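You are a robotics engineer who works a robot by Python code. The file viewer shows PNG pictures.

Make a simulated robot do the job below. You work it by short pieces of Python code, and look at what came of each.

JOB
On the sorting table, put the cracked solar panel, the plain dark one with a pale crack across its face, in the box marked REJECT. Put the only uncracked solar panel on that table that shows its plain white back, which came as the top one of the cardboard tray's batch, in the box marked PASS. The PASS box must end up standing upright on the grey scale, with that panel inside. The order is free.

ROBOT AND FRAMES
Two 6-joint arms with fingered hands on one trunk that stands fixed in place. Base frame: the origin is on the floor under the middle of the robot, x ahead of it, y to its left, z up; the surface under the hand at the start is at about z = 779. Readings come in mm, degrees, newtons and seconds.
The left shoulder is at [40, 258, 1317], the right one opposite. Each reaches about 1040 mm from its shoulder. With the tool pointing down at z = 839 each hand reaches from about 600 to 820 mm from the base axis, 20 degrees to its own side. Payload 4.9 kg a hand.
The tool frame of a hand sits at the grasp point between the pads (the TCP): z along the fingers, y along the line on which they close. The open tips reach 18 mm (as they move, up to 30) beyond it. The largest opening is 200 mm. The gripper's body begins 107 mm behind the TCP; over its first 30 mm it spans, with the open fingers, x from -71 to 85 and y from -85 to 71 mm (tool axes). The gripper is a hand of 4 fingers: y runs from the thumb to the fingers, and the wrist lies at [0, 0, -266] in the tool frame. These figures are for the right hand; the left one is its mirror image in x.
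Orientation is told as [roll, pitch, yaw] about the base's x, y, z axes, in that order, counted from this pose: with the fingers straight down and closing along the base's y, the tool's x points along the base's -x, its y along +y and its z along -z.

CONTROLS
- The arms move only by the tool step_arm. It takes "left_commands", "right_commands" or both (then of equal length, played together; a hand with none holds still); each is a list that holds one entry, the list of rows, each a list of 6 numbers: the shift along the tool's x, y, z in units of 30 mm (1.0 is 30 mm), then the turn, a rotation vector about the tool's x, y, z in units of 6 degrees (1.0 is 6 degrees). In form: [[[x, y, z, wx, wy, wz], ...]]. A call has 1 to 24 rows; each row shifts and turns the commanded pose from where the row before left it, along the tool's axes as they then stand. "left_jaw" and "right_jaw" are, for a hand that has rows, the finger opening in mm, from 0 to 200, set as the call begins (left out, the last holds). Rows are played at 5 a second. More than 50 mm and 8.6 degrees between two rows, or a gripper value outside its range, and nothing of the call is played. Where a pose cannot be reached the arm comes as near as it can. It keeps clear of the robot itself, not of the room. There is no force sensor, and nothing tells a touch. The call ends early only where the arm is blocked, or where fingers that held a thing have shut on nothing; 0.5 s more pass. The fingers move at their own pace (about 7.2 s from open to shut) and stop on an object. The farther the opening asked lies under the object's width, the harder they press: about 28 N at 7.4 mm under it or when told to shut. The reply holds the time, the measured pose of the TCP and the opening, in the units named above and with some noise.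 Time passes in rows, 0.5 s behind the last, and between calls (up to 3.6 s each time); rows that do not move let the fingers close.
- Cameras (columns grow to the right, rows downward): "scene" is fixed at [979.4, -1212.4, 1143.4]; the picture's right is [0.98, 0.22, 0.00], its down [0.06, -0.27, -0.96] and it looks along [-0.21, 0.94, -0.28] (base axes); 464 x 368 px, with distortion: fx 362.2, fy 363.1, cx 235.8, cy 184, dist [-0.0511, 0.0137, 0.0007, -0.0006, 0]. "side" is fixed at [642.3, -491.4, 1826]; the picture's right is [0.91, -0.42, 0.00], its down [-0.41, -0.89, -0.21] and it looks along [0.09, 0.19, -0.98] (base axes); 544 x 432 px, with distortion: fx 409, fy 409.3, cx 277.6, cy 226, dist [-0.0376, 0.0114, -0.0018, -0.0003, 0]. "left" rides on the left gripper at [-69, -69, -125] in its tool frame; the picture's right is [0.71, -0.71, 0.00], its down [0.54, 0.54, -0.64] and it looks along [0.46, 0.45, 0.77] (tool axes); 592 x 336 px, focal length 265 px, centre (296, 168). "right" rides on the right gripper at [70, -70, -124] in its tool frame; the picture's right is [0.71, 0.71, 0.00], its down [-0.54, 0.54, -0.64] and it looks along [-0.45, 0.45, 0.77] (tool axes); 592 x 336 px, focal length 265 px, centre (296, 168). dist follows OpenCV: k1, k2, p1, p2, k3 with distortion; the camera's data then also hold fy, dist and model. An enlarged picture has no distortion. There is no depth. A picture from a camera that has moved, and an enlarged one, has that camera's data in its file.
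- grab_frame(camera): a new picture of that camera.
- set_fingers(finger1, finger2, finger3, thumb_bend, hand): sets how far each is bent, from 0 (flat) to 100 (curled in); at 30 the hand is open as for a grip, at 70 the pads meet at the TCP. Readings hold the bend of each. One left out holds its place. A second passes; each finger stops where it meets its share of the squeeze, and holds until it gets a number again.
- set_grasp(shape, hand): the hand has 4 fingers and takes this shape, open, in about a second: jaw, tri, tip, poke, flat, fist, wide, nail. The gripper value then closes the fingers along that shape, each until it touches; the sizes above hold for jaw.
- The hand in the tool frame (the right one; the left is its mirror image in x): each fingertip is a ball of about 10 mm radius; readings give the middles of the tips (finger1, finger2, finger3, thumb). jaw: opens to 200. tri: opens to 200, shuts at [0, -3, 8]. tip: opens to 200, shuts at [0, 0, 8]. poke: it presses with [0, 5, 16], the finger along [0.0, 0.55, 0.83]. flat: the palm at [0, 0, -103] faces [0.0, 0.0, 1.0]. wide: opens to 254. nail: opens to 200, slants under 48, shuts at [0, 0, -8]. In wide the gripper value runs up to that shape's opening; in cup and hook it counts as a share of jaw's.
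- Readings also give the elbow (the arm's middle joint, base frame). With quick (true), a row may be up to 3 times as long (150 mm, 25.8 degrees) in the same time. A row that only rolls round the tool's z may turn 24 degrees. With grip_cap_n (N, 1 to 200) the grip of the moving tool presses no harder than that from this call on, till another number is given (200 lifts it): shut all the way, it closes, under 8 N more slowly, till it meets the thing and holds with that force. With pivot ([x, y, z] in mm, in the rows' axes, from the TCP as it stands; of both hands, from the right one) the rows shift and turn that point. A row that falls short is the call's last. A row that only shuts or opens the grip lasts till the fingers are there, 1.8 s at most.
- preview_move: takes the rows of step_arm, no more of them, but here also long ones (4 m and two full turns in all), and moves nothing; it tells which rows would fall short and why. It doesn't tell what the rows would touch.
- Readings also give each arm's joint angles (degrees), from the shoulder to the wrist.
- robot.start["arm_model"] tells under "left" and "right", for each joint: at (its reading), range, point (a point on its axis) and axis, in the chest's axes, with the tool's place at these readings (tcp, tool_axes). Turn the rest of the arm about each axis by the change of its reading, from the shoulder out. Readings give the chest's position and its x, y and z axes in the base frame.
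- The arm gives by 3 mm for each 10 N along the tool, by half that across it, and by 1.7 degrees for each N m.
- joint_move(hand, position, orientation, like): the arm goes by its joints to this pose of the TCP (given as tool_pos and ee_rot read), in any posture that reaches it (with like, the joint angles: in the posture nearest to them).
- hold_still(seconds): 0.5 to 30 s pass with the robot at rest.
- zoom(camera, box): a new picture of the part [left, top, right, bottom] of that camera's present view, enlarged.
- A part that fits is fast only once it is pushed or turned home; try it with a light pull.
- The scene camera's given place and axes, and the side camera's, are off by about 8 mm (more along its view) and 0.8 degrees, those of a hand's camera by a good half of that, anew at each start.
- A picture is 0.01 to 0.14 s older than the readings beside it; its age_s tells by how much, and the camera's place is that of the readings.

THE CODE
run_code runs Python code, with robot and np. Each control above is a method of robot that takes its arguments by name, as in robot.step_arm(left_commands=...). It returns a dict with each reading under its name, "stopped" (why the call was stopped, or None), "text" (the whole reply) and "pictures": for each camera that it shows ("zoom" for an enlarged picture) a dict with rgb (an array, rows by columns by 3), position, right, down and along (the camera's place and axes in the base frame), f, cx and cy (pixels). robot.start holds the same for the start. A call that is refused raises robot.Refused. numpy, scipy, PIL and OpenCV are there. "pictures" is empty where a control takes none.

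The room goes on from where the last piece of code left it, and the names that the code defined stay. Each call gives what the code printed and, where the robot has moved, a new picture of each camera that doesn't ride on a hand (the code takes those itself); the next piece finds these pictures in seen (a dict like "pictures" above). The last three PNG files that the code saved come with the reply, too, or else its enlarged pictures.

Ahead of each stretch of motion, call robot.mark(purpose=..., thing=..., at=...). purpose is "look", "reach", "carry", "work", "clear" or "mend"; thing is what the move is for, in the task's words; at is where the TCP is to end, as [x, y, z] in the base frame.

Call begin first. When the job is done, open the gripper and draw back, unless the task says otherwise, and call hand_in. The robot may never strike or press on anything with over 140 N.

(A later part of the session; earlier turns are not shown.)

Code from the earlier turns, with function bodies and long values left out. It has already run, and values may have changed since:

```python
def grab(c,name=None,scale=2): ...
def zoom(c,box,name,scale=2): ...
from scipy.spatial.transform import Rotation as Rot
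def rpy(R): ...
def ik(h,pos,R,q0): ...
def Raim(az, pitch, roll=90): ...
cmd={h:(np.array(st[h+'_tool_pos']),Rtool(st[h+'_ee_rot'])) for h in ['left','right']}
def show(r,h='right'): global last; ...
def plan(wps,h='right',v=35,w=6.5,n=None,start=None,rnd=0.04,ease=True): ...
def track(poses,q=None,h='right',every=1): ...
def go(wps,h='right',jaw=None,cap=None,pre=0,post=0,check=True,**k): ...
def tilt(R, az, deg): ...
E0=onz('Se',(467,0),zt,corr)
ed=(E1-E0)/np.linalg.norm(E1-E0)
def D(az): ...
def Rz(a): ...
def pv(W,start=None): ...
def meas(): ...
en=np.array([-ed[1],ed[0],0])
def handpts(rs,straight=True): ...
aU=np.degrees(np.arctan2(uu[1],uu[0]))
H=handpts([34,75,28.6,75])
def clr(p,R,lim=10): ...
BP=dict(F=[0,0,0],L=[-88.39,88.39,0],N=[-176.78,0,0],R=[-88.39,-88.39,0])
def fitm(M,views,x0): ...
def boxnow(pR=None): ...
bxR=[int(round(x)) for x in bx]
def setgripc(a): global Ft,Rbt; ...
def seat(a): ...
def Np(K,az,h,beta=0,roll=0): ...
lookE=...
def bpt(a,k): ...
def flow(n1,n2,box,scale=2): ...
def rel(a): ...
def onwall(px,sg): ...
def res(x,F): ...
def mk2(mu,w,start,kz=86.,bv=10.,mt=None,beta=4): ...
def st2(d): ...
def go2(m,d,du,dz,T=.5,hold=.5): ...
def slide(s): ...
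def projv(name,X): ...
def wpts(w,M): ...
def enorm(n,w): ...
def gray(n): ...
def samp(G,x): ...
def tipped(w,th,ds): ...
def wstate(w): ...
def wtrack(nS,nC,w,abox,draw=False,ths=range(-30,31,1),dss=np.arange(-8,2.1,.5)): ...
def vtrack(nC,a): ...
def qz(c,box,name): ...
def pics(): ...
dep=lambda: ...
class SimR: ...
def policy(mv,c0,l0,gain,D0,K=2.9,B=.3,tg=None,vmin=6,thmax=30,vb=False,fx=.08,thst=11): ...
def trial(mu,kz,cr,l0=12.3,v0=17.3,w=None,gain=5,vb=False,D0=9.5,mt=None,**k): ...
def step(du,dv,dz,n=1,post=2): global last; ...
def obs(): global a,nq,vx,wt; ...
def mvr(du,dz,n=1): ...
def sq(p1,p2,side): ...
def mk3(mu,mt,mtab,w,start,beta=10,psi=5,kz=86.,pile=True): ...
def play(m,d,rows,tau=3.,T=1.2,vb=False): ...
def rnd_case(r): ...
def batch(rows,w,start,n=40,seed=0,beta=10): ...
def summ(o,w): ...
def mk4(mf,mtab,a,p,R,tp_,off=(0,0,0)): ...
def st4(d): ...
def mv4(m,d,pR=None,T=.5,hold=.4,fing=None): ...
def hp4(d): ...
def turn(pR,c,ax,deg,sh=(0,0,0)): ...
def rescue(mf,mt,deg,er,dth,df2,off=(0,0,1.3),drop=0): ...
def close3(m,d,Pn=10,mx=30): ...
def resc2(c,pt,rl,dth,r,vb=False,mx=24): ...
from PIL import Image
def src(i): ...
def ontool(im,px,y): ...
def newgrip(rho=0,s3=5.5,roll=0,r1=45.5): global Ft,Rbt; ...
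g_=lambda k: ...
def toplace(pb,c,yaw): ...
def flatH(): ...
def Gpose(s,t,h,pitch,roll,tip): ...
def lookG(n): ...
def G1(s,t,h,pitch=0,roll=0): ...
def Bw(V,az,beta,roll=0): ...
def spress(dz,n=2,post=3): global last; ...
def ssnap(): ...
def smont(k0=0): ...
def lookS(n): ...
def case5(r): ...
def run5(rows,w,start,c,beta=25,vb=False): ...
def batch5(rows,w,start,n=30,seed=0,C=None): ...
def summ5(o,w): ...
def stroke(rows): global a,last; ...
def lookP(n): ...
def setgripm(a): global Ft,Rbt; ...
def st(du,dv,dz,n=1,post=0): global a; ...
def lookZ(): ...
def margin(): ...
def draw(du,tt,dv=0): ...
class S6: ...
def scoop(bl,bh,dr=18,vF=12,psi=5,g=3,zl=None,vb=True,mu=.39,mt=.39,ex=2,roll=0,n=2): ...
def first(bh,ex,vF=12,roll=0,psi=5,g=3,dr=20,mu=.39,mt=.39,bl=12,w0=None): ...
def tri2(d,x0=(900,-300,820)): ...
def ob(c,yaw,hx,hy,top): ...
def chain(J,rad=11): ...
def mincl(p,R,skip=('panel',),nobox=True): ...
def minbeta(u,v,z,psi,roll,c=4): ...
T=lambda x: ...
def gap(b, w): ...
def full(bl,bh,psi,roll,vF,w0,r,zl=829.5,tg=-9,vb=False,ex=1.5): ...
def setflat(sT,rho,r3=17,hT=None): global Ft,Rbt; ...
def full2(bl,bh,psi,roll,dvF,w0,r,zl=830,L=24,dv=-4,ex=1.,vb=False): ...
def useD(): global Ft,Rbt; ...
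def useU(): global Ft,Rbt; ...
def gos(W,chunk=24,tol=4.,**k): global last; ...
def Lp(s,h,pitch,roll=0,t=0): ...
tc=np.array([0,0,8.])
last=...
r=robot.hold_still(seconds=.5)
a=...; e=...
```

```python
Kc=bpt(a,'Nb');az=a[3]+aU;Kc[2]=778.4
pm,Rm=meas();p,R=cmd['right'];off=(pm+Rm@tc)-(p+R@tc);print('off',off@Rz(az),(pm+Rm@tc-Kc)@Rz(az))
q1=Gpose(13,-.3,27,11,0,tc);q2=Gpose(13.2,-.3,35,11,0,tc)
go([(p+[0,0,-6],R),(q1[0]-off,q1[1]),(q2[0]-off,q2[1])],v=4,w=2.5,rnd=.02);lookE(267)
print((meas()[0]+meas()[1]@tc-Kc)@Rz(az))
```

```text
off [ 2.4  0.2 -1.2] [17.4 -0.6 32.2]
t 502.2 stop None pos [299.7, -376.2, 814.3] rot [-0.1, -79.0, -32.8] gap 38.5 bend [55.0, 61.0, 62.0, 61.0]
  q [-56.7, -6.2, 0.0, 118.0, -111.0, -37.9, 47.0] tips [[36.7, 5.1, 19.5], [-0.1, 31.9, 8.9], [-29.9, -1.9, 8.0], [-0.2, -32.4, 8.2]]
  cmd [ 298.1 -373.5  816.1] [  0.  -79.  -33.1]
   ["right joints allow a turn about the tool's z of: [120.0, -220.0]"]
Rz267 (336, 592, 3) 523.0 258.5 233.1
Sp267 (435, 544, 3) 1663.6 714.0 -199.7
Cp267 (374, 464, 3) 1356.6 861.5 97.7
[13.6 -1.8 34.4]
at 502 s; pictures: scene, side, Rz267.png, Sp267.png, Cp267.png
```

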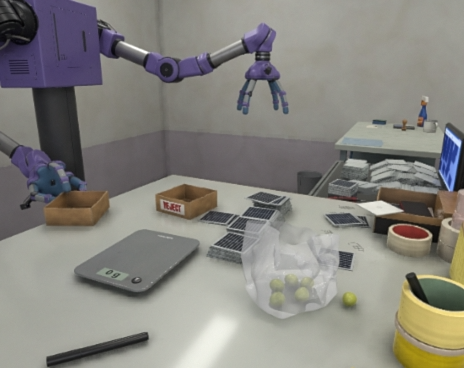

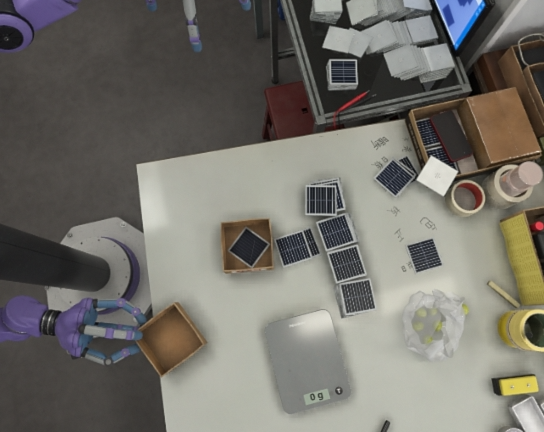

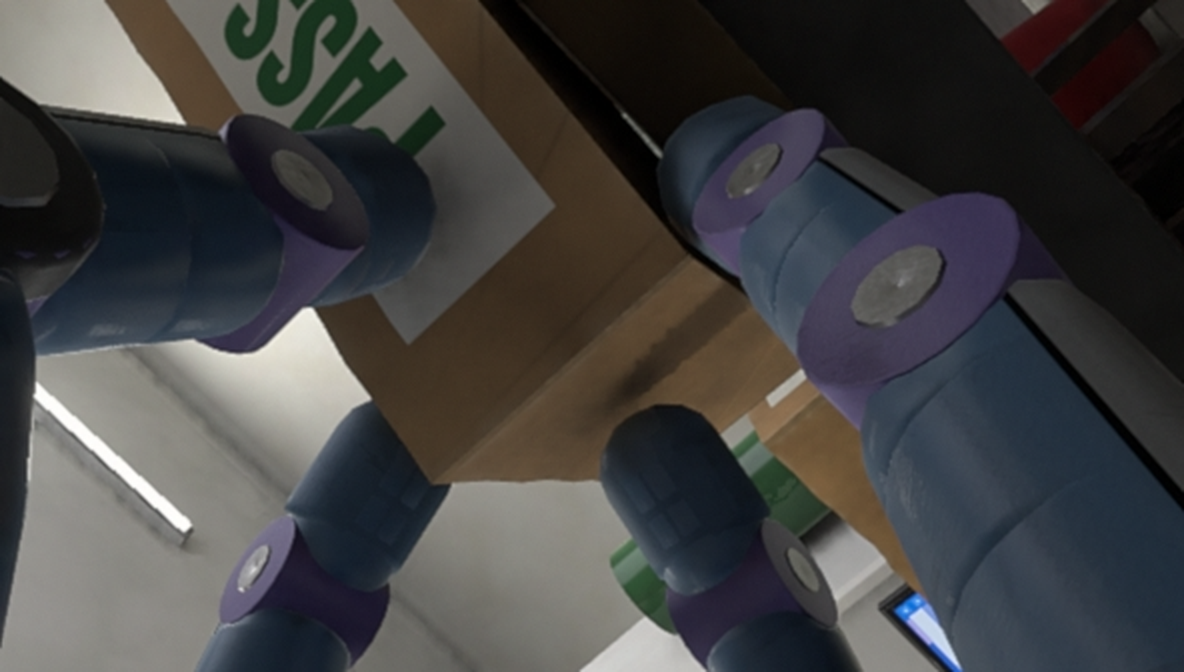

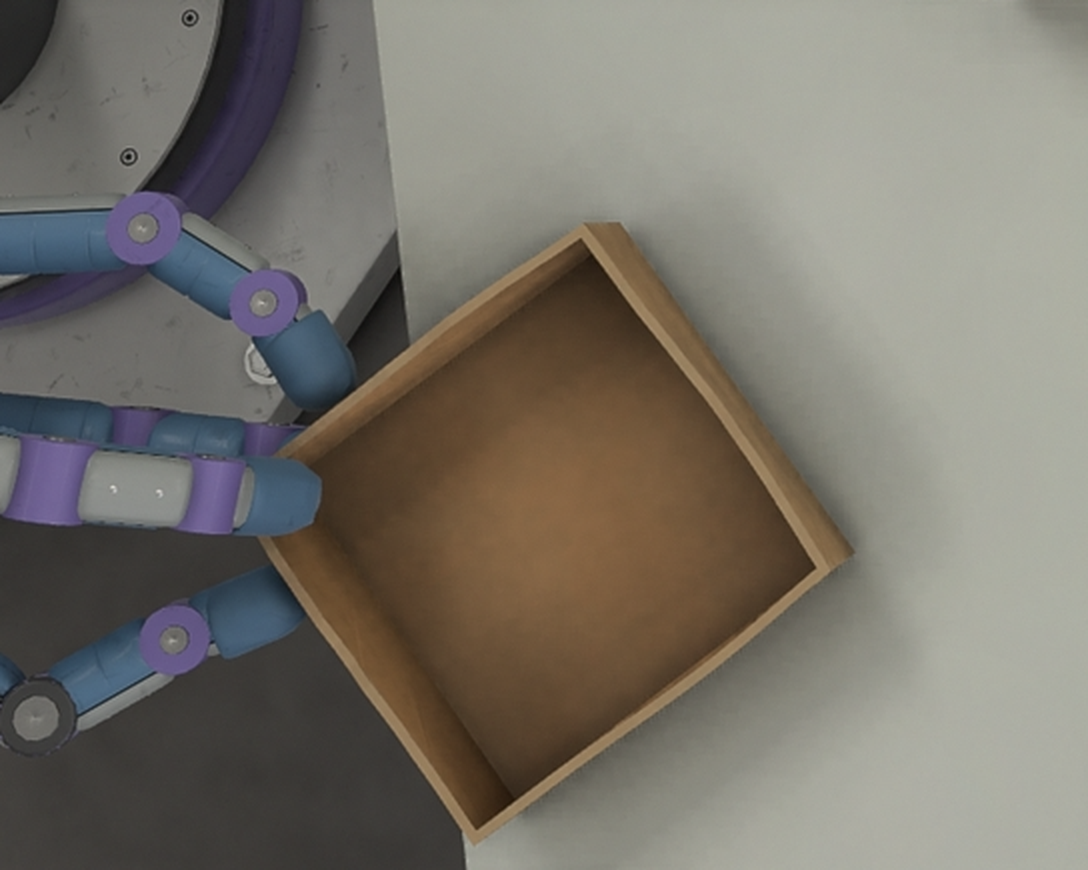

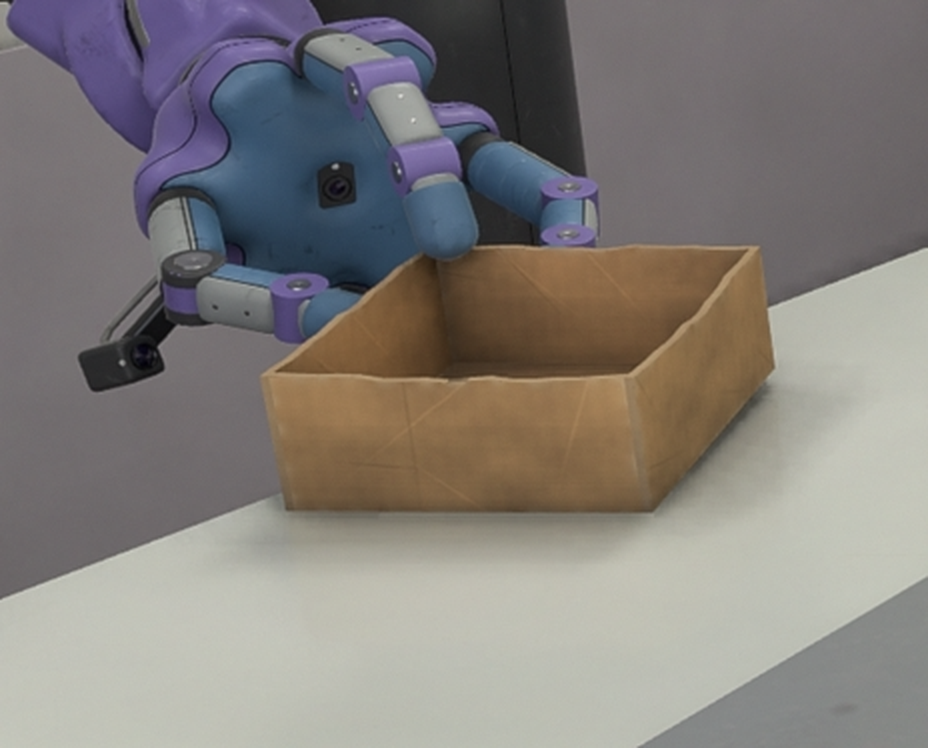

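```python
a,e=fitm(BP,{'Sp267':dict(F=(831,573),L=(585,223),R=(475,845),Fb=(856,551),Lb=(622,224)),'Cp267':dict(F=(630,375),L=(759,247),R=(261,376),Fb=(653,512),Rb=(287,510),Lb=(776,368))},a);print(a,e);seat(a);rel(a)
def pr(r):
    global last
    last=r;print(r['time'],r['right_bend'],r['right_fingertips']);return np.array(r['right_fingertips'])
ims=[]
def snapR(): ims.append(np.asarray(qz('right',bxR,'tmp')['rgb']))
t_=pr(robot.set_fingers(finger1=76,finger3=66.8,finger2=63.2,thumb_bend=63.0,hand='right'));snapR()
for i in range(4):
    if t_[0,0]<47: break
    t_=pr(robot.hold_still(seconds=.5));snapR()
t_=pr(robot.set_fingers(finger3=73,finger2=66,thumb_bend=66,hand='right'));snapR()
for i in range(2): pr(robot.hold_still(seconds=.6));snapR()
lookE(268)
Image.fromarray(np.hstack([x[:,130:480] for x in ims])).save('seq.png')
```

```text
[-654.8 -260.6  828.7  -21.     1.6    2. ] 2.1
[array([ 16.5,   4.2, -58.9]), array([ 12.2,  32.4, -21.8]), array([16. , -0.3,  8.9]), array([ 11.2, -31.8, -19.3])] side gaps [np.float64(4.274023578348752), np.float64(4.581068316662176)]
N,Nb in tool [array([-18.5,  -1.3,  -6.3]), array([30.8,  0.5,  1.8])] yaw,-rho,roll [ 0.3 -9.4  2. ]
503.4 [60.0, 63.0, 66.0, 63.0] [[25.9, -0.8, 16.7], [0.8, 27.4, 8.4], [-20.5, 0.8, 9.3], [0.2, -26.9, 8.0]]
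504.3 [60.0, 60.0, 64.0, 67.0] [[25.9, 0.4, 17.0], [-0.6, 30.2, 13.4], [-21.3, 4.0, 11.1], [-0.1, -14.5, 8.5]]
504.9 [66.0, 65.0, 68.0, 66.0] [[13.4, -2.1, 13.7], [1.0, 20.0, 10.5], [-13.2, 0.0, 8.8], [0.3, -23.9, 9.7]]
505.5 [68.0, 66.0, 69.0, 65.0] [[9.8, -5.1, 11.4], [2.6, 17.6, 10.1], [-12.0, 0.5, 8.2], [0.6, -23.6, 9.3]]
Rz268 (336, 592, 3) 523.0 258.5 233.1
Sp268 (435, 544, 3) 1663.6 714.0 -199.7
Cp268 (374, 464, 3) 1356.6 861.5 97.7
at 506 s; pictures: scene, side, Sp268.png, Cp268.png, seq.png
```

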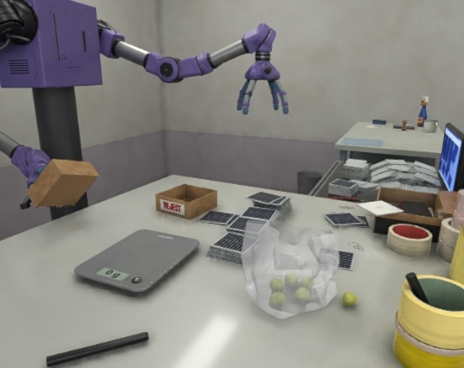

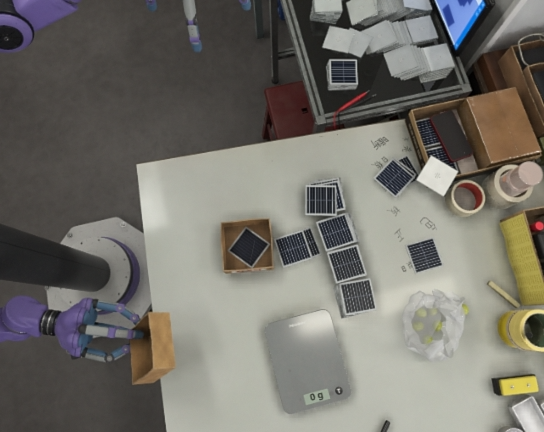

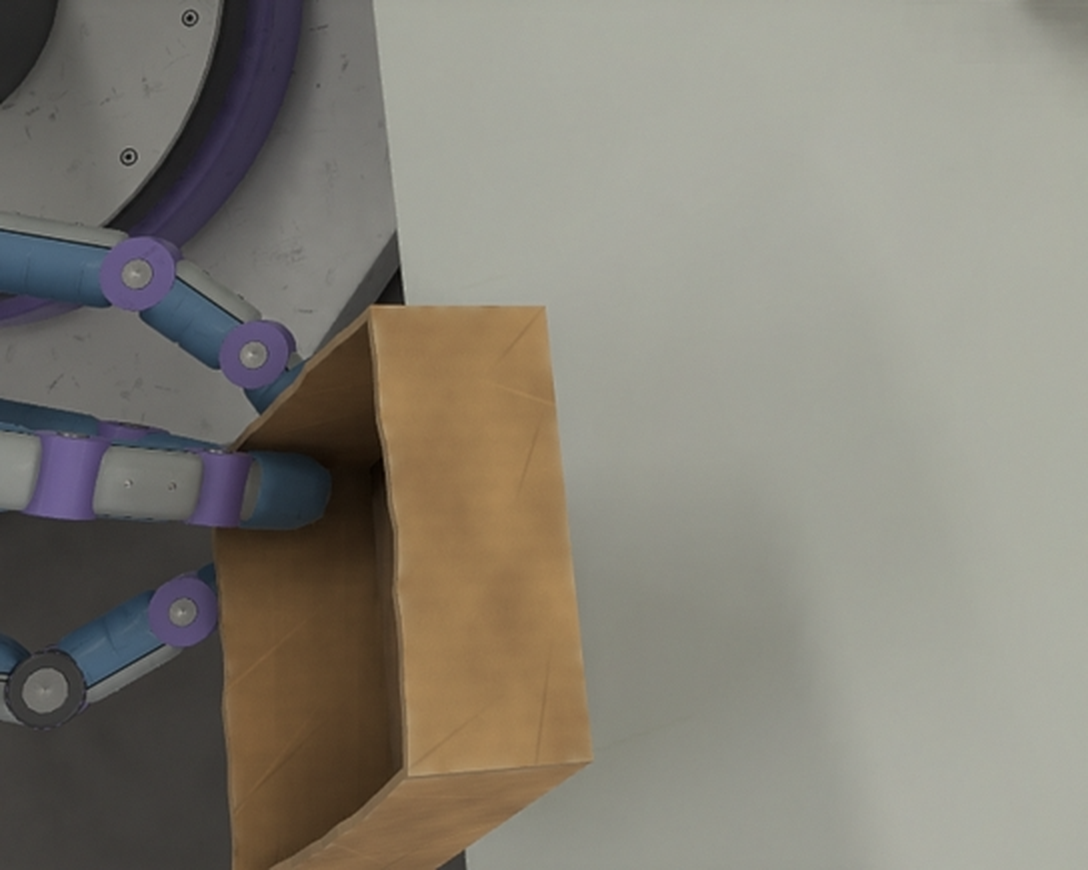

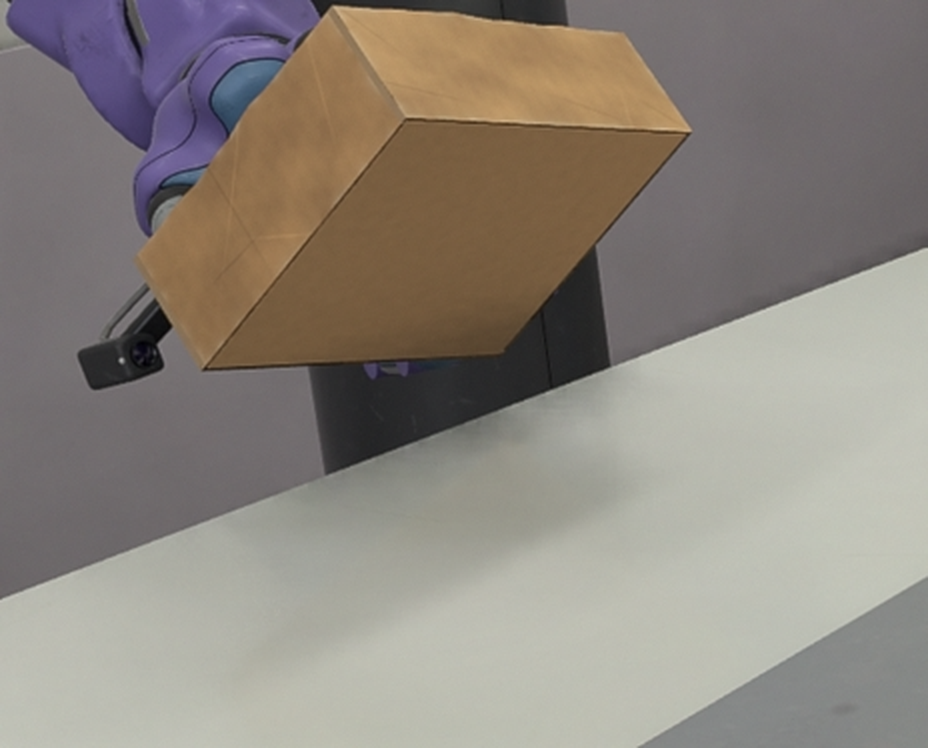

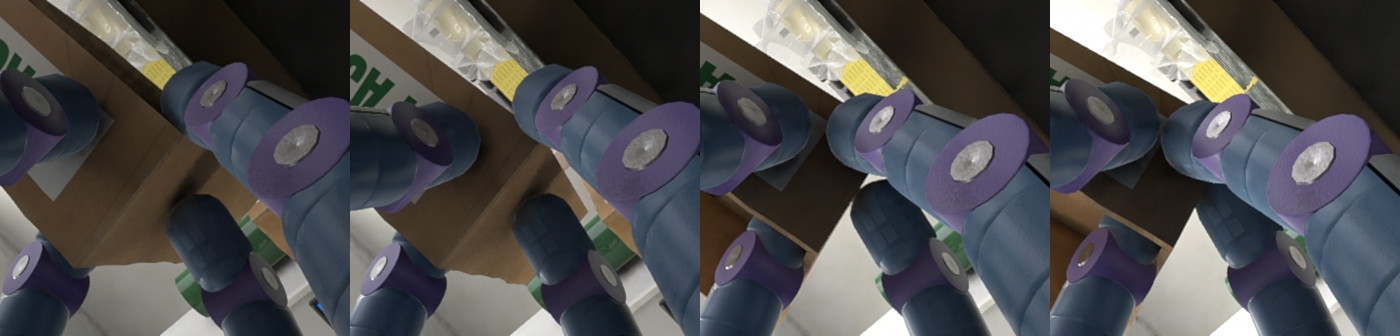

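```python
zoom('side',[95,295,225,400],'Sp269');zoom('scene',[5,135,125,230],'Cp269');grab('right','R269')
```

```text
Sp269 (435, 544, 3) 1655.8 753.4 -280.0
Cp269 (374, 464, 3) 1355.7 880.3 193.0
at 506 s; pictures: Sp269.png, Cp269.png, R269.png
```

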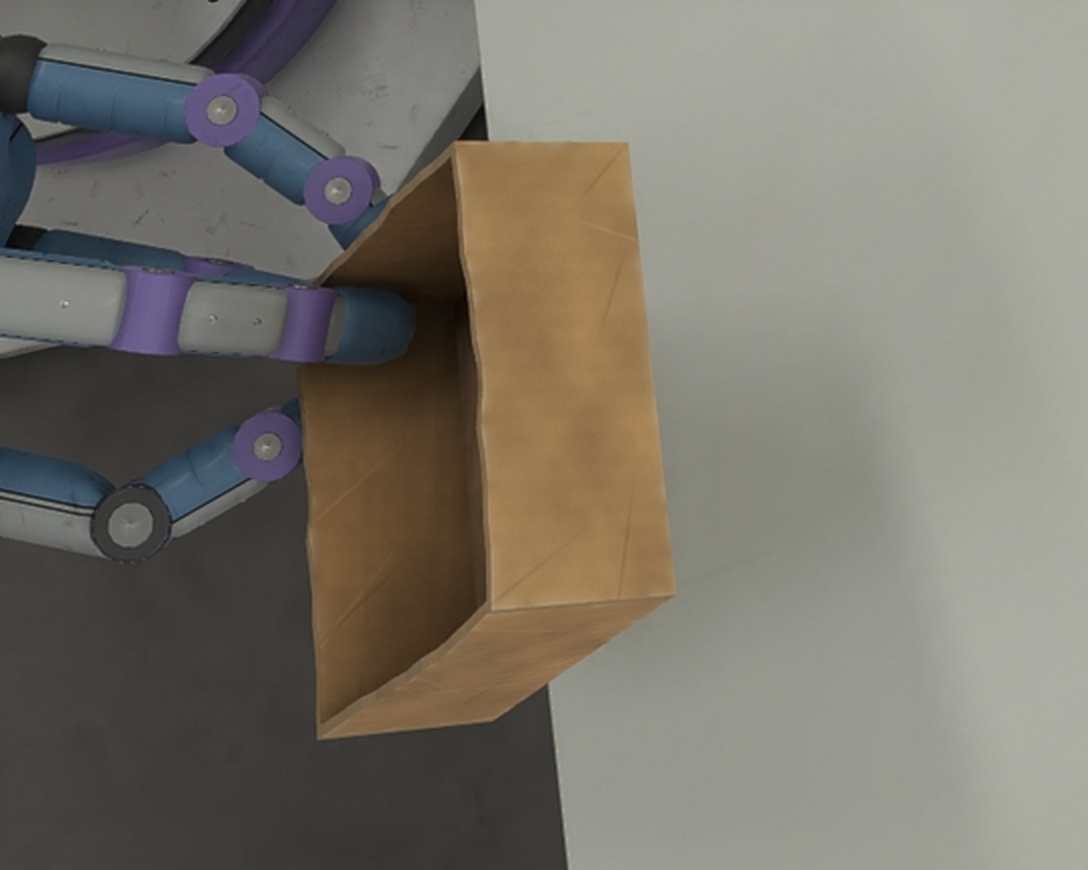

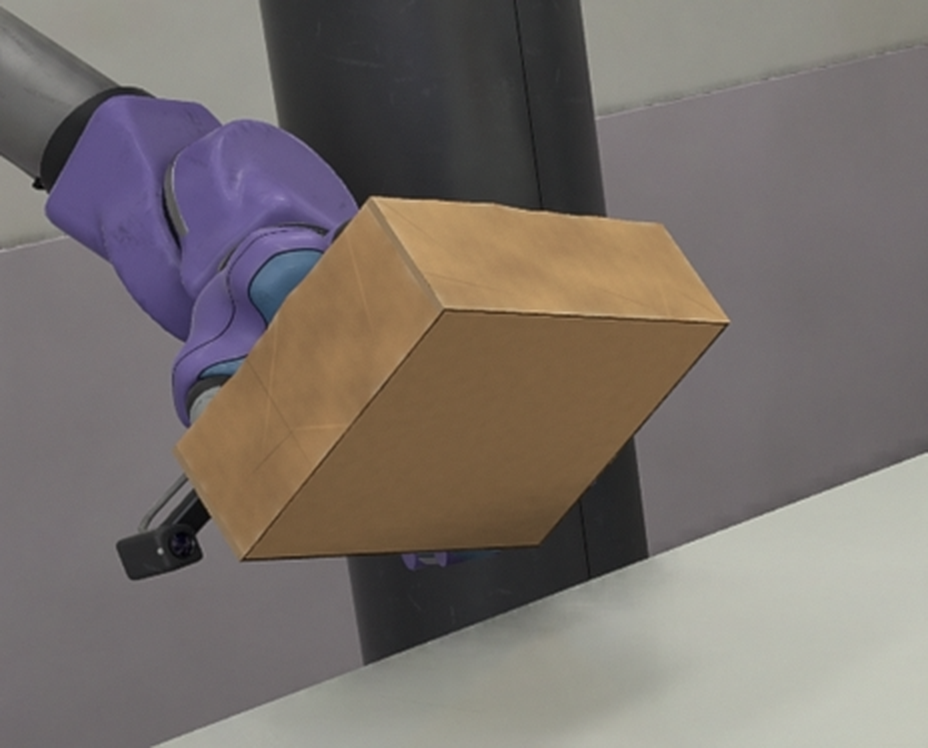

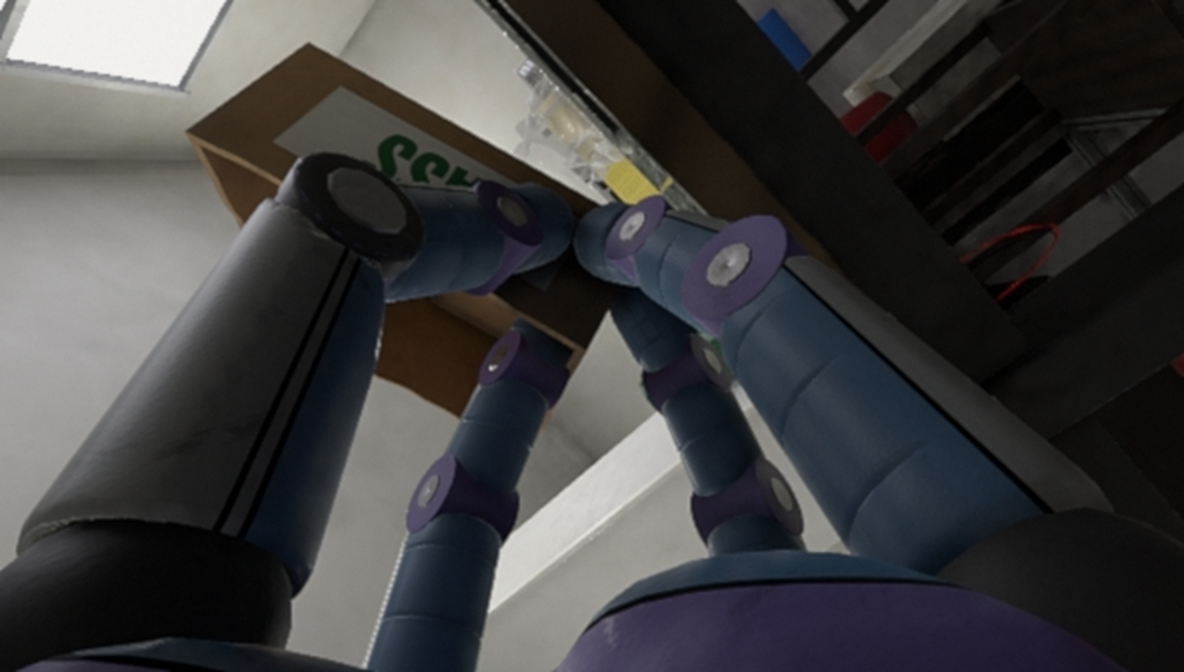

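```python
a0=a.copy();a0[:3]+=[-100,0,100];a0[3]-=35;a0[4]=-45;a0[5]=35
a,e=fitm(BP,{'Sp269':dict(F=(491,610),L=(455,141),R=(317,739),Fb=(676,597),Lb=(628,143),Rb=(495,720)),'Cp269':dict(F=(371,196),L=(662,223),R=(174,449),Fb=(444,309),Rb=(241,561),Lb=(729,323),Nb=(541,545))},a0);print(a,e);seat(a);rel(a)
print({k:bpt(a,k) for k in ('N','Nb','Fb','Lb','Rb')})
H.update(handpts([10,17.6,12,23.6],straight=False));setgripc(a)
for azb in (-24,-28,-32):
    K=E0+ed*208-en*40;K[2]=778.4;tg=Np(K,azb,1);print(azb,tg[0],rpy(tg[1]),tg[1][:,2],clr(*tg,15))
    W=[Np(K+25*D(azb),azb,50,-20,12),Np(K,azb,15)];rows,poses=plan(W,v=12,w=3,rnd=.04);track(poses,every=5);print(pv(W),[(i,c) for i,(p,R) in enumerate(poses) for c in [clr(p,R,8)] if c])
```

```text
[-745.  -282.3  951.4  -48.7  -45.3   26.8] 2.1
[array([  1.5, -11.9, -29.4]), array([ -0.6,  11.8, -27.3]), array([ 16. ,   0.5, -17. ]), array([ 14. , -26.3, -21.2])] side gaps [np.float64(-1.2510693392328314), np.float64(-1.3028128300005086)]
N,Nb in tool [array([ -6.8,   3.4, -14.3]), array([16.6,  8.8, 29.5])] yaw,-rho,roll [-34.3 -54.8  35.7]
{'N': array([ 291.1, -366.1,  825.8]), 'Nb': array([ 326.4, -382.5,  794.4]), 'Fb': array([ 388.1, -490.5,  920. ]), 'Lb': array([ 411.7, -372.8,  885.3]), 'Rb': array([ 302.9, -500.2,  829.1])}
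Ft [-152.   -54.5   73.1]
-24 [ 295.1 -378.8  816. ] [ -7.3 -28.   -1.7] [ 0.5 -0.1 -0.9] {'tab/box': 1.0}
0 [ 298.3 -374.1  817.5] [ -1.2 -78.2 -31. ] [ -57.5   -6.4    0.   119.2 -110.4  -36.6   45.3] 0.0
5 [ 300.3 -380.2  833.5] [ -6.2 -68.2 -16.5] [-63.5   9.9   0.  129.7 -76.  -32.2  16.7] 0.0
8 [ 301.6 -384.1  843.6] [ -5.7 -61.9 -10.8] [-66.   26.7   0.  134.7 -52.3 -40.    7.9] 6.1
9 [ 302.1 -385.4  847. ] [ -5.3 -59.8  -9.1] [-66.   31.9   0.  135.9 -45.3 -43.1   6.2] 12.1
10 [ 302.5 -386.7  850.4] [ -4.8 -57.7  -7.5] [-66.   37.3   0.  137.1 -38.9 -46.5   5.6] 18.1
11 [ 302.9 -388.   853.7] [ -4.2 -55.6  -5.9] [-66.   43.    0.  138.3 -32.9 -50.    5.9] 24.3
12 [ 303.3 -389.3  856.9] [ -3.6 -53.5  -4.4] [-66.   48.7   0.  139.3 -27.5 -53.4   7. ] 30.3
13 [ 303.5 -390.   858.8] [ -3.2 -51.3  -3.2] [-66.   54.1   0.  140.3 -22.3 -56.8   8.3] 34.8
14 [ 302.9 -389.6  857.7] [ -3.3 -48.7  -2.4] [-66.   58.7   0.  141.3 -17.  -60.3   9.5] 35.2
15 [ 302.  -388.3  854.3] [ -3.9 -45.8  -2.1] [-66.   63.    0.  142.1 -11.6 -63.8  11.1] 32.4
16 [ 300.8 -386.7  850.4] [ -4.5 -43.   -1.9] [-66.   67.8   0.  142.9  -6.4 -67.1  13.4] 28.6
17 [ 299.7 -385.2  846.4] [ -5.1 -40.1  -1.8] [-66.   73.1   0.  143.4  -1.3 -70.1  16.6] 24.8
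18 [ 298.6 -383.6  842.5] [ -5.7 -37.2  -1.7] [-66.   79.1   0.  143.8   3.8 -72.7  20.5] 21.2
19 [ 297.5 -382.1  838.5] [ -6.2 -34.2  -1.7] [-66.   85.7   0.  144.    8.7 -74.5  25. ] 17.9
20 [ 296.4 -380.6  834.6] [ -6.7 -31.3  -1.6] [-65.1  89.9   0.  144.   13.9 -75.   26.5] 14.9
21 [ 295.5 -379.4  831.6] [ -7.1 -29.2  -1.7] [-63.4  89.9   0.  144.   18.2 -74.8  23.9] 12.4
22 [ 295.1 -378.8  830. ] [ -7.3 -28.   -1.7] [-62.5  89.9   0.  144.   20.6 -74.7  22.5] 11.0
right hand would fall short: row 1, 2 (row 1: joint 1 at its end (1 is at the shoulder); short by 20.0 mm and 16.0 degrees; no clear posture reaches the last pose from here; it does with the tool turned by [-13.0, 0.0, -7.0] degrees about the base axes) []
-28 [ 294.8 -378.7  816. ] [ -7.3 -28.   -5.7] [ 0.5 -0.2 -0.9] {'tab/box': 1.0}
0 [ 298.2 -374.1  817.5] [ -1.1 -78.2 -31.2] [ -57.5   -6.5    0.   119.2 -110.4  -36.6   45.2] 0.0
5 [ 299.9 -380.6  834. ] [ -5.6 -67.9 -18.3] [-63.3   8.3   0.  130.  -74.8 -32.3  14.9] 0.0
8 [ 301.  -384.7  844.4] [ -5.2 -61.4 -13.3] [-66.   25.    0.  135.5 -50.5 -40.9   6.4] 3.3
9 [ 301.4 -386.1  847.8] [ -4.8 -59.3 -11.8] [-66.   30.3   0.  136.8 -43.4 -44.4   5. ] 8.8
10 [ 301.7 -387.5  851.3] [ -4.3 -57.1 -10.4] [-66.   35.9   0.  138.1 -36.8 -48.3   4.8] 14.2
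11 [ 302.1 -388.8  854.7] [ -3.8 -55.   -9.1] [-66.   41.9   0.  139.3 -30.7 -52.3   5.7] 19.8
12 [ 302.4 -390.   857.7] [ -3.3 -52.8  -7.8] [-66.   47.8   0.  140.5 -25.1 -56.3   7.4] 25.0
13 [ 302.3 -390.4  858.8] [ -3.1 -50.5  -6.8] [-66.   53.2   0.  141.5 -19.8 -60.1   9.3] 27.9
14 [ 301.7 -389.6  856.8] [ -3.5 -47.8  -6.3] [-66.   57.9   0.  142.4 -14.5 -63.7  11. ] 26.8
15 [ 300.8 -388.2  853.3] [ -4.  -45.1  -6. ] [-66.   62.6   0.  143.1  -9.3 -67.2  13.3] 23.6
16 [ 299.8 -386.6  849.5] [ -4.6 -42.3  -5.9] [-66.   67.8   0.  143.7  -4.2 -70.5  16.5] 20.1
17 [ 298.8 -385.1  845.7] [ -5.2 -39.5  -5.8] [-66.   73.6   0.  144.    0.7 -73.   20.3] 16.8
18 [ 297.9 -383.5  841.9] [ -5.7 -36.8  -5.7] [-66.   80.    0.  144.    5.5 -74.8  24.8] 14.0
19 [ 296.9 -382.   838.2] [ -6.2 -34.   -5.7] [-66.   87.3   0.  144.   10.5 -76.3  30. ] 11.7
20 [ 295.9 -380.5  834.4] [ -6.7 -31.2  -5.6] [-64.5  89.9   0.  144.   15.8 -76.2  29.6] 9.4
21 [ 295.2 -379.3  831.5] [ -7.1 -29.1  -5.7] [-62.9  89.9   0.  144.   20.  -76.   27.2] 7.2
22 [ 294.8 -378.7  830. ] [ -7.3 -28.   -5.7] [-62.   89.9   0.  144.   22.1 -76.   25.9] 5.8
right hand would fall short: row 1, 2 (row 1: joint 1 at its end (1 is at the shoulder); short by 18.0 mm and 13.0 degrees; no clear posture reaches the last pose from here; it does with the tool turned by [-13.0, 1.0, -7.0] degrees about the base axes) []
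-32 [ 294.6 -378.5  816. ] [ -7.3 -28.   -9.7] [ 0.4 -0.2 -0.9] {'tab/box': 1.0}
0 [ 298.2 -374.1  817.6] [ -1.  -78.1 -31.4] [ -57.5   -6.5    0.   119.3 -110.2  -36.6   45. ] 0.0
5 [ 299.6 -381.3  835.4] [ -5.  -67.1 -19.9] [-63.2   7.7   0.  130.9 -71.2 -32.8  11.7] 0.0
8 [ 300.5 -385.9  846.6] [ -4.5 -60.1 -15.4] [-66.   25.3   0.  136.8 -45.9 -43.4   4.3] 2.2
9 [ 300.8 -387.4  850.3] [ -4.1 -57.8 -14.1] [-66.   31.1   0.  138.3 -38.5 -47.7   3.8] 7.3
10 [ 301.1 -388.9  854. ] [ -3.7 -55.4 -12.9] [-66.   37.4   0.  139.8 -31.7 -52.5   4.8] 12.3
11 [ 301.3 -390.2  857.4] [ -3.2 -53.1 -11.7] [-66.   44.1   0.  141.1 -25.4 -57.2   7. ] 17.2
12 [ 301.2 -390.8  858.8] [ -3.1 -50.7 -10.8] [-66.   50.2   0.  142.2 -19.6 -61.7   9.5] 20.1
13 [ 300.7 -390.   857. ] [ -3.4 -48.  -10.3] [-66.   55.4   0.  143.1 -14.1 -65.7  12. ] 19.0
14 [ 299.9 -388.5  853.5] [ -4.  -45.2 -10.1] [-66.   60.7   0.  143.8  -8.7 -69.4  15. ] 15.8
15 [ 299.  -386.9  849.7] [ -4.6 -42.4  -9.9] [-66.   66.3   0.  144.   -3.9 -72.1  18.6] 12.7
16 [ 298.1 -385.3  845.8] [ -5.2 -39.6  -9.8] [-66.   72.7   0.  144.    1.1 -74.5  23.1] 10.6
17 [ 297.3 -383.6  842. ] [ -5.7 -36.8  -9.7] [-66.   80.3   0.  144.    6.5 -76.5  28.6] 9.5
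18 [ 296.4 -382.   838.2] [ -6.2 -34.   -9.7] [-66.   89.    0.  144.   12.2 -78.   35. ] 8.6
19 [ 295.6 -380.4  834.4] [ -6.7 -31.2  -9.6] [-64.5  92.1   0.  144.   17.6 -77.7  35. ] 7.3
20 [ 294.9 -379.2  831.5] [ -7.1 -29.1  -9.7] [-65.5 103.5   0.  144.   21.6 -78.1  44.7] 5.7
21 [ 294.6 -378.5  830. ] [ -7.3 -28.   -9.7] [-65.4 106.8   0.  144.   23.6 -77.7  46.8] 4.6
right hand would fall short: row 1, 2 (row 1: joint 1 at its end (1 is at the shoulder); short by 15.0 mm and 11.0 degrees; no clear posture reaches the last pose from here; it does with the tool turned by [-13.0, 2.0, -7.0] degrees about the base axes) []
at 506 s; pictures: scene, side
```

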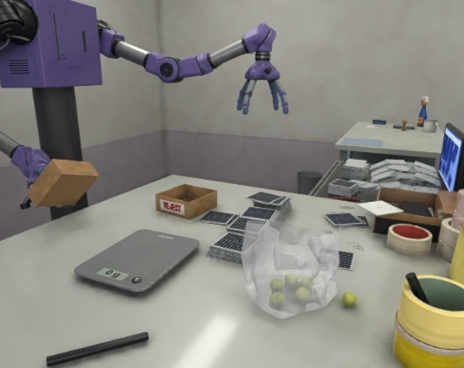

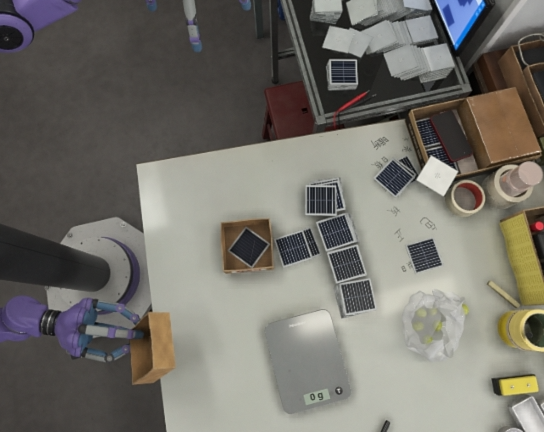

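```python
def tr(poses,q=None):
    q=np.array(last['right_joint angles']) if q is None else q;Q=[];E=[]
    for p,R in poses: q,e=ik('right',p,R,q);Q.append(q);E.append(e)
    return np.array(Q),max(E)
for d_ in (60,120,260,300,340):
  for azb in (-30,-40):
    K=E0+ed*d_-en*40;K[2]=778.4;p,R=cmd['right']
    W=[Np(K+45*D(azb),azb,45,-32,20),Np(K+40*D(azb),azb,35,-10,6),Np(K,azb,15),Np(K,azb,1)];rows,poses=plan(W,v=14,w=3,rnd=.04);Q,e=tr(poses)
    o=[]
    for s,h,pt in ((5,35,11),(-30,20,8),(-30,70,8),(5,90,60),(30,90,35)):
        q,e2=ik('right',K+s*D(azb)+[0,0,h],Raim(azb,pt,0),np.array(last['right_joint angles']) if pt<20 else Q[-1]);o.append((round(q[0]),round(q[3]),round(e2)))
    print(d_,azb,K[:2],round(e,1),'q1min %.0f q4max %.0f'%(Q[:,0].min(),Q[:,3].max()),Q[-1],o)
```

```text
60 -30 [ 334.9 -232. ] 28.7 q1min -60 q4max 143 [-42.  -23.    0.  140.    6.8 -80.1 -76.2] [(-52, 110, 44), (-53, 103, 46), (-58, 112, 65), (-36, 144, 50), (-53, 139, 65)]
60 -40 [ 334.9 -232. ] 43.1 q1min -60 q4max 142 [-39.7 -23.    0.  138.9   3.9 -83.5 -64.5] [(-48, 105, 70), (-47, 97, 75), (-52, 106, 95), (-34, 144, 62), (-50, 137, 86)]
120 -30 [ 319.4 -290. ] 3.2 q1min -62 q4max 144 [-44.9 -10.5   0.  142.3   8.4 -81.5 -64.6] [(-55, 115, 5), (-56, 110, 8), (-61, 118, 26), (-39, 144, 24), (-55, 141, 22)]
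120 -40 [ 319.4 -290. ] 2.2 q1min -61 q4max 144 [-43.7 -23.    0.  141.2  -1.6 -79.4 -64.6] [(-51, 111, 30), (-52, 105, 37), (-56, 113, 56), (-37, 144, 25), (-52, 139, 43)]
260 -30 [ 283.2 -425.2] 53.6 q1min -66 q4max 141 [-65.4  90.    0.  139.9  18.6 -75.8  29.9] [(-59, 118, 0), (-60, 113, 0), (-65, 122, 0), (-58, 144, 41), (-66, 141, 4)]
260 -40 [ 283.2 -425.2] 35.5 q1min -66 q4max 142 [-63.6  90.    0.  140.9  24.5 -80.3  37.9] [(-56, 118, 0), (-57, 113, 0), (-61, 122, 0), (-56, 144, 30), (-59, 142, 0)]
300 -30 [ 272.9 -463.9] 74.3 q1min -66 q4max 138 [-66.   87.4   0.  137.1  17.2 -75.8  28.2] [(-61, 117, 0), (-62, 112, 0), (-66, 120, 6), (-61, 144, 62), (-66, 139, 27)]
300 -40 [ 272.9 -463.9] 55.9 q1min -66 q4max 139 [-65.4  90.    0.  138.2  22.7 -80.6  39.3] [(-57, 118, 0), (-58, 113, 0), (-63, 122, 0), (-58, 144, 48), (-66, 140, 6)]
340 -30 [ 262.5 -502.5] 94.4 q1min -66 q4max 135 [-66.   84.9   0.  133.8  16.2 -74.9  26.2] [(-64, 115, 0), (-63, 111, 0), (-66, 117, 17), (-63, 141, 86), (-66, 135, 49)]
340 -40 [ 262.5 -502.5] 76.5 q1min -66 q4max 136 [-66.   87.7   0.  135.   21.2 -80.2  37.8] [(-59, 117, 0), (-59, 112, 0), (-65, 121, 0), (-60, 141, 72), (-66, 137, 28)]
at 506 s; pictures: none, as the robot has not moved
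```

```python
az=-30;Kn=E0+ed*208-en*39;Kn[2]=778.4
for sg in (1,-1):
    K=Kn+88.39*D(az)+sg*88.39*D(az+90);azb=az-90*sg;p,R=cmd['right']
    W=[(p+[45,-12,35],R),Np(Kn+110*D(az)+sg*30*D(az+90),-55-15*sg,55,-28,17),Np(K+15*D(az),azb+20*sg,40,-6,4),Np(K,azb,15),Np(K,azb,1)];rows,poses=plan(W,v=16,w=4,rnd=.04);Q,e=tr(poses)
    print(sg,len(rows),e,W[-1][0],rpy(W[-1][1]));print(Q[::4]);print(pv(W),[(i,c) for i,(p,R) in enumerate(poses) for c in [clr(p,R,8)] if c])
```

```text
1 29 2.9020659893297815 [ 414.7 -341.   816. ] [ -7.3 -28.  -97.7]
[[ -56.6   -7.     0.   118.8 -110.7  -37.4   45.6]
 [ -52.7   -6.5    0.   124.4  -91.   -34.9   23.5]
 [ -44.4  -14.     0.   130.2  -54.9  -44.8  -12.2]
 [ -32.5  -21.5    0.   130.2  -41.   -65.7  -19.5]
 [ -20.   -23.     0.   125.7  -32.3  -90.6   -9.4]
 [  -7.8  -18.9    0.   118.9  -15.2 -119.4   10.9]
 [  -1.   -11.8    0.   112.9   12.1 -146.    42.6]
 [   0.9   -7.3    0.   108.6   31.4 -158.9   64.4]]
right hand would fall short: row 2, 3, 4, 5 (row 2: the arm would meet the robot's body; short by 24.0 mm and 12.0 degrees; another posture of the arm reaches the last pose) [(27, {'tab/box': 5.4}), (28, {'tab/box': 1.0})]
-1 38 116.52492546534182 [ 333.6 -497.9  816. ] [ -7.3 -28.   82.3]
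[[ -56.6   -7.     0.   118.8 -110.6  -37.4   45.5]
 [ -54.6    0.7    0.   125.3  -86.3  -35.7   24. ]
 [ -60.7   43.2    0.   133.1  -40.3  -56.5   24.1]
 [ -66.    72.5    0.   131.3  -29.1  -65.1   39.5]
 [ -66.    76.5    0.   125.9  -36.5  -53.5   34.3]
 [ -66.    81.4    0.   116.7  -55.9  -37.7   40.2]
 [ -66.    89.7    0.    98.6 -122.4  -32.8  103. ]
 [ -59.7   94.9    0.    88.  -164.   -45.4  146.5]
 [ -63.5  102.8    0.    85.2 -164.   -52.   143.4]
 [ -66.   106.6    0.    86.6 -164.   -49.4  134. ]]
right hand would fall short: row 2, 3, 4, 5 (row 2: joint 1 at its end (1 is at the shoulder); short by 6.0 mm and 2.0 degrees; no clear posture reaches the last pose from here; it does with the tool turned by [-18.0, 23.0, 8.0] degrees about the base axes) [(36, {'tab/box': 4.9}), (37, {'tab/box': 1.0})]
at 506 s; pictures: scene, side
```

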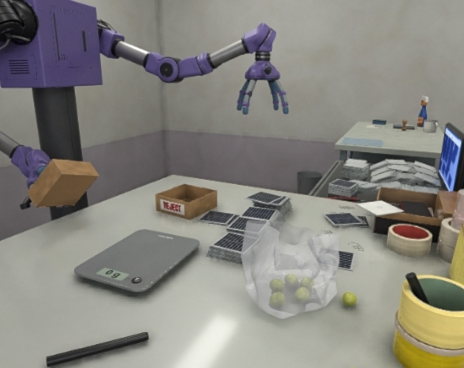

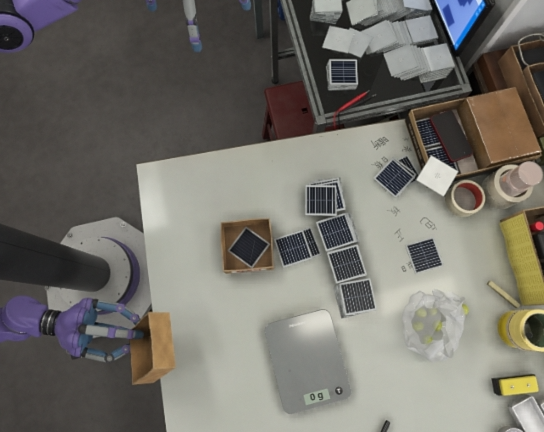

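```python
for d_,az in ((235,-30),(250,-30),(260,-33),(260,-27)):
    Kn=E0+ed*d_-en*39;Kn[2]=778.4;K=Kn+88.39*D(az)+88.39*D(az+90);azb=az-90;p,R=cmd['right']
    W=[(p+[45,-16,40],Rz(2)@tilt(R,az,3)),Np(K+[5,-22,0],-66,55,-28,17),Np(K+[14,-20,0],-88,42,-8,5),Np(K+[3,-4,0],azb+4,25),Np(K,azb,10),Np(K,azb,1)];rows,poses=plan(W,v=16,w=4,rnd=.04);Q,e=tr(poses)
    print(d_,az,len(rows),e,W[-1][0],rpy(W[-1][1]));print(Q[::5]);print(pv(W),[(i,c) for i,(p,R) in enumerate(poses) for c in [clr(p,R,8)] if c])
```

```text
235 -30 30 0.1619833873002324 [ 407.8 -367.1  816. ] [ -7.3 -28.  -97.7]
[[ -56.7   -6.7    0.   118.6 -111.2  -37.6   46.4]
 [ -52.1   -4.8    0.   125.   -89.   -34.9   22.4]
 [ -40.3  -16.2    0.   131.4  -44.5  -50.1  -22.4]
 [ -25.   -17.4    0.   129.5  -27.6  -83.8  -17.1]
 [ -10.3   -9.6    0.   122.7   -3.5 -121.5    8.7]
 [  -2.    -4.1    0.   115.5   25.9 -152.5   48. ]]
right hand would fall short: row 2, 3, 4, 5, 6 (row 2: the arm would meet the robot's body; short by 22.0 mm and 10.0 degrees; another posture of the arm reaches the last pose) [(28, {'tab/box': 6.3}), (29, {'tab/box': 1.0})]
250 -30 30 2.767019491788082 [ 403.9 -381.5  816. ] [ -7.3 -28.  -97.7]
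[[ -56.7   -6.7    0.   118.6 -111.2  -37.6   46.4]
 [ -52.2   -3.8    0.   125.   -88.   -35.6   22.5]
 [ -40.6  -10.7    0.   131.9  -41.1  -53.8  -18.7]
 [ -25.4  -11.9    0.   130.2  -22.5  -87.5  -13.6]
 [ -10.8   -5.2    0.   123.4    2.1 -124.3   11.9]
 [  -2.6   -0.6    0.   116.1   32.1 -155.2   51.6]]
right hand would fall short: row 2, 3, 4, 5, 6 (row 2: the arm would meet the robot's body; short by 5.0 mm and 3.0 degrees; another posture of the arm reaches the last pose) [(28, {'tab/box': 6.3}), (29, {'tab/box': 1.0})]
260 -33 31 10.927377884502711 [ 402.9 -397.4  816. ] [  -7.3  -28.  -100.7]
[[ -56.7   -6.7    0.   118.6 -111.2  -37.7   46.4]
 [ -52.3   -2.8    0.   125.   -87.3  -36.3   22.9]
 [ -40.9   -4.4    0.   132.   -37.9  -57.3  -14.2]
 [ -25.8   -5.5    0.   130.6  -17.2  -90.7   -9.7]
 [ -11.3   -0.3    0.   123.9    7.4 -126.    14.6]
 [  -3.     2.9    0.   116.6   35.2 -155.4   52.5]
 [  -1.     4.     0.   110.    48.2 -164.    75.4]]
right hand would fall short: row 4, 5, 6 (row 4: joint 5 at its end (1 is at the shoulder); short by 2.0 mm and 5.0 degrees; no clear posture reaches the last pose from here; it does with the tool turned by [9.0, -12.0, 4.0] degrees about the base axes) [(29, {'tab/box': 6.1}), (30, {'tab/box': 1.0})]
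260 -27 30 7.423274153972157e-12 [ 399.3 -385.1  816. ] [ -7.3 -28.  -94.7]
[[ -56.7   -6.7    0.   118.6 -111.2  -37.6   46.4]
 [ -52.5   -3.4    0.   124.8  -89.2  -35.7   24.3]
 [ -42.1   -9.2    0.   132.1  -42.1  -52.7  -16.9]
 [ -27.3  -11.     0.   131.1  -23.   -85.1  -14.1]
 [ -12.5   -4.6    0.   124.8    1.2 -121.9    9.5]
 [  -4.2   -0.     0.   117.8   29.9 -152.    46.8]]
right hand would fall short: row 3, 4, 5, 6 (row 3: the arm would meet the robot's body; short by 22.0 mm and 34.0 degrees; another posture of the arm reaches the last pose) [(28, {'tab/box': 6.2}), (29, {'tab/box': 1.0})]
at 506 s; pictures: scene, side
```

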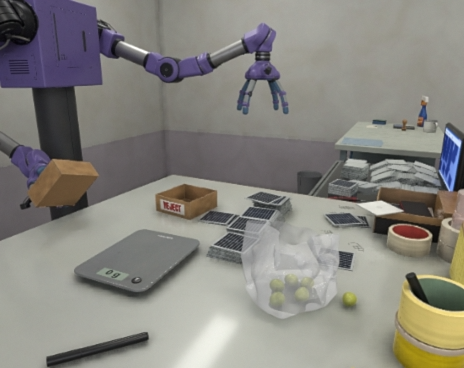

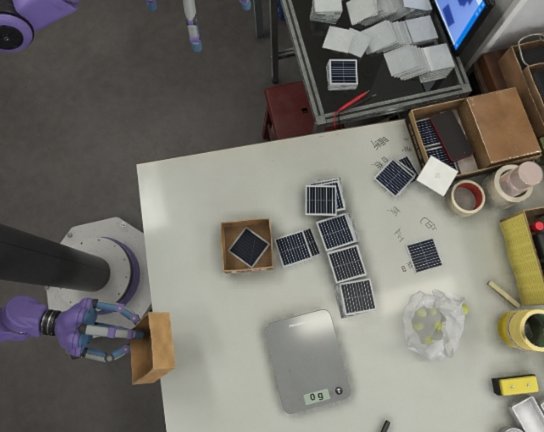

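```python
def edgepose(d_,azb,th,ov=39,h=1.):
    K=E0+ed*d_-en*ov;K[2]=778.4;p,R=Np(K,azb,0);Q_=Rot.from_rotvec(np.cross(en,[0,0,1])*th,degrees=True).as_matrix();return E0+Q_@(p-E0)+[0,0,h],Q_@R
for d_ in (170,200,230):
  for azb in (-34,-42):
    o=[]
    for ov,th in ((39,0),(39,6),(39,12),(39,18),(30,0),(30,6),(10,0)):
        p,R=cmd['right'];tg=edgepose(d_,azb,th,ov);W=[(tg[0]+[12,-3,6],tg[1]),tg];rows,poses=plan(W,v=16,w=5,rnd=.04);Q,e=tr(poses);o.append((round(e),round(Q[:,0].min()),round(Q[:,1].min()),round(Q[-1,1]),round(Q[:,3].max())))
    print(d_,azb,o)
```

```text
170 -34 [(0, -60, -7, 20, 143), (0, -60, -7, 14, 142), (0, -60, -7, 8, 140), (0, -60, -7, 4, 138), (0, -59, -7, 21, 142), (0, -59, -7, 15, 142), (0, -58, -7, 22, 140)]
170 -42 [(0, -59, -8, 7, 142), (0, -59, -8, 2, 142), (0, -59, -8, -2, 140), (0, -59, -8, -5, 137), (0, -59, -8, 9, 142), (0, -59, -8, 4, 141), (0, -58, -8, 11, 140)]
200 -34 [(0, -60, -7, 46, 143), (0, -60, -7, 37, 142), (0, -61, -7, 28, 140), (0, -62, -7, 20, 138), (0, -60, -7, 46, 142), (0, -60, -7, 38, 142), (0, -59, -7, 45, 140)]
200 -42 [(0, -59, -7, 30, 143), (0, -60, -7, 24, 142), (0, -60, -7, 17, 140), (0, -60, -7, 11, 138), (0, -59, -7, 31, 142), (0, -59, -7, 25, 141), (0, -58, -7, 31, 140)]
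230 -34 [(4, -63, -7, 90, 142), (0, -64, -7, 70, 142), (0, -64, -6, 51, 140), (0, -65, -6, 38, 137), (3, -62, -7, 90, 142), (0, -62, -7, 70, 141), (1, -59, -7, 90, 140)]
230 -42 [(0, -60, -7, 60, 142), (0, -60, -7, 49, 142), (0, -60, -7, 38, 140), (0, -62, -7, 28, 138), (0, -59, -7, 59, 142), (0, -60, -7, 49, 141), (0, -59, -7, 57, 140)]
at 506 s; pictures: none, as the robot has not moved
```

```python
tg=edgepose(200,-35,1.5,39,3);W=[(tg[0]+[6,-2,4],tilt(tg[1],-15,-6) if False else edgepose(200,-35,8)[1]),tg];rows,poses=plan(W,v=16,w=3.2,rnd=.03);Q,e=tr(poses);print(len(rows),e);print(Q[::3])
t=robot.preview_move(right_commands=[rows])['text'];cl=[(i,c) for i,(p,R) in enumerate(poses) for c in [clr(p,R,6)] if c];print(t,cl)
if 'every row' in t and all(v>2 for i,c in cl for v in c.values()):
    robot.mark(purpose='mend',thing='PASS box, stand it on the table edge again',at=[float(x) for x in tg[0]])
    gos(W,v=16,w=3.2,rnd=.03);lookE(270);print(boxnow())
```

```text
19 2.789920131158235e-11
[[ -57.4   -7.     0.   119.1 -110.1  -36.5   44.5]
 [ -59.6   -4.6    0.   125.3  -89.3  -30.6   20.6]
 [ -60.7    0.2    0.   131.4  -57.9  -32.7   -7.7]
 [ -60.3    8.2    0.   136.4  -31.7  -43.7  -22.8]
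 [ -58.4   20.5    0.   140.3  -11.5  -59.1  -23.4]
 [ -55.5   36.5    0.   142.5    7.6  -73.8  -15.5]
 [ -52.6   42.7    0.   143.    20.1  -82.1  -11.9]]
every row is in reach
right fingertips at the last pose, as now bent (base frame): [[293.0, -378.0, 802.0], [306.0, -357.0, 804.0], [312.0, -377.0, 814.0], [295.0, -397.0, 811.0]] [(17, {'tab/box': 4.6}), (18, {'tab/box': 3.0})]
t 509.8 stop None pos [297.1, -372.1, 815.9] rot [-7.2, -29.7, -12.6] gap 5.8 bend [69.0, 66.0, 68.0, 65.0]
  q [-52.8, 44.6, 0.0, 142.7, 20.4, -81.5, -10.5] tips [[9.8, -5.1, 11.4], [2.6, 17.6, 10.1], [-13.6, 0.0, 8.7], [-0.4, -23.9, 9.2]]
  cmd [ 296.5 -370.7  816.9] [ -7.3 -29.5 -12.6]
   ["right joints allow a turn about the tool's z of: [180.0, -160.0]"]
Rz270 (336, 592, 3) 523.0 258.5 233.1
Sp270 (435, 544, 3) 1663.6 714.0 -199.7
Cp270 (374, 464, 3) 1356.6 861.5 97.7
[-656.7 -259.6  834.1  -23.3   -1.5    0.7]
at 510 s; pictures: scene, side, Rz270.png, Sp270.png, Cp270.png
```

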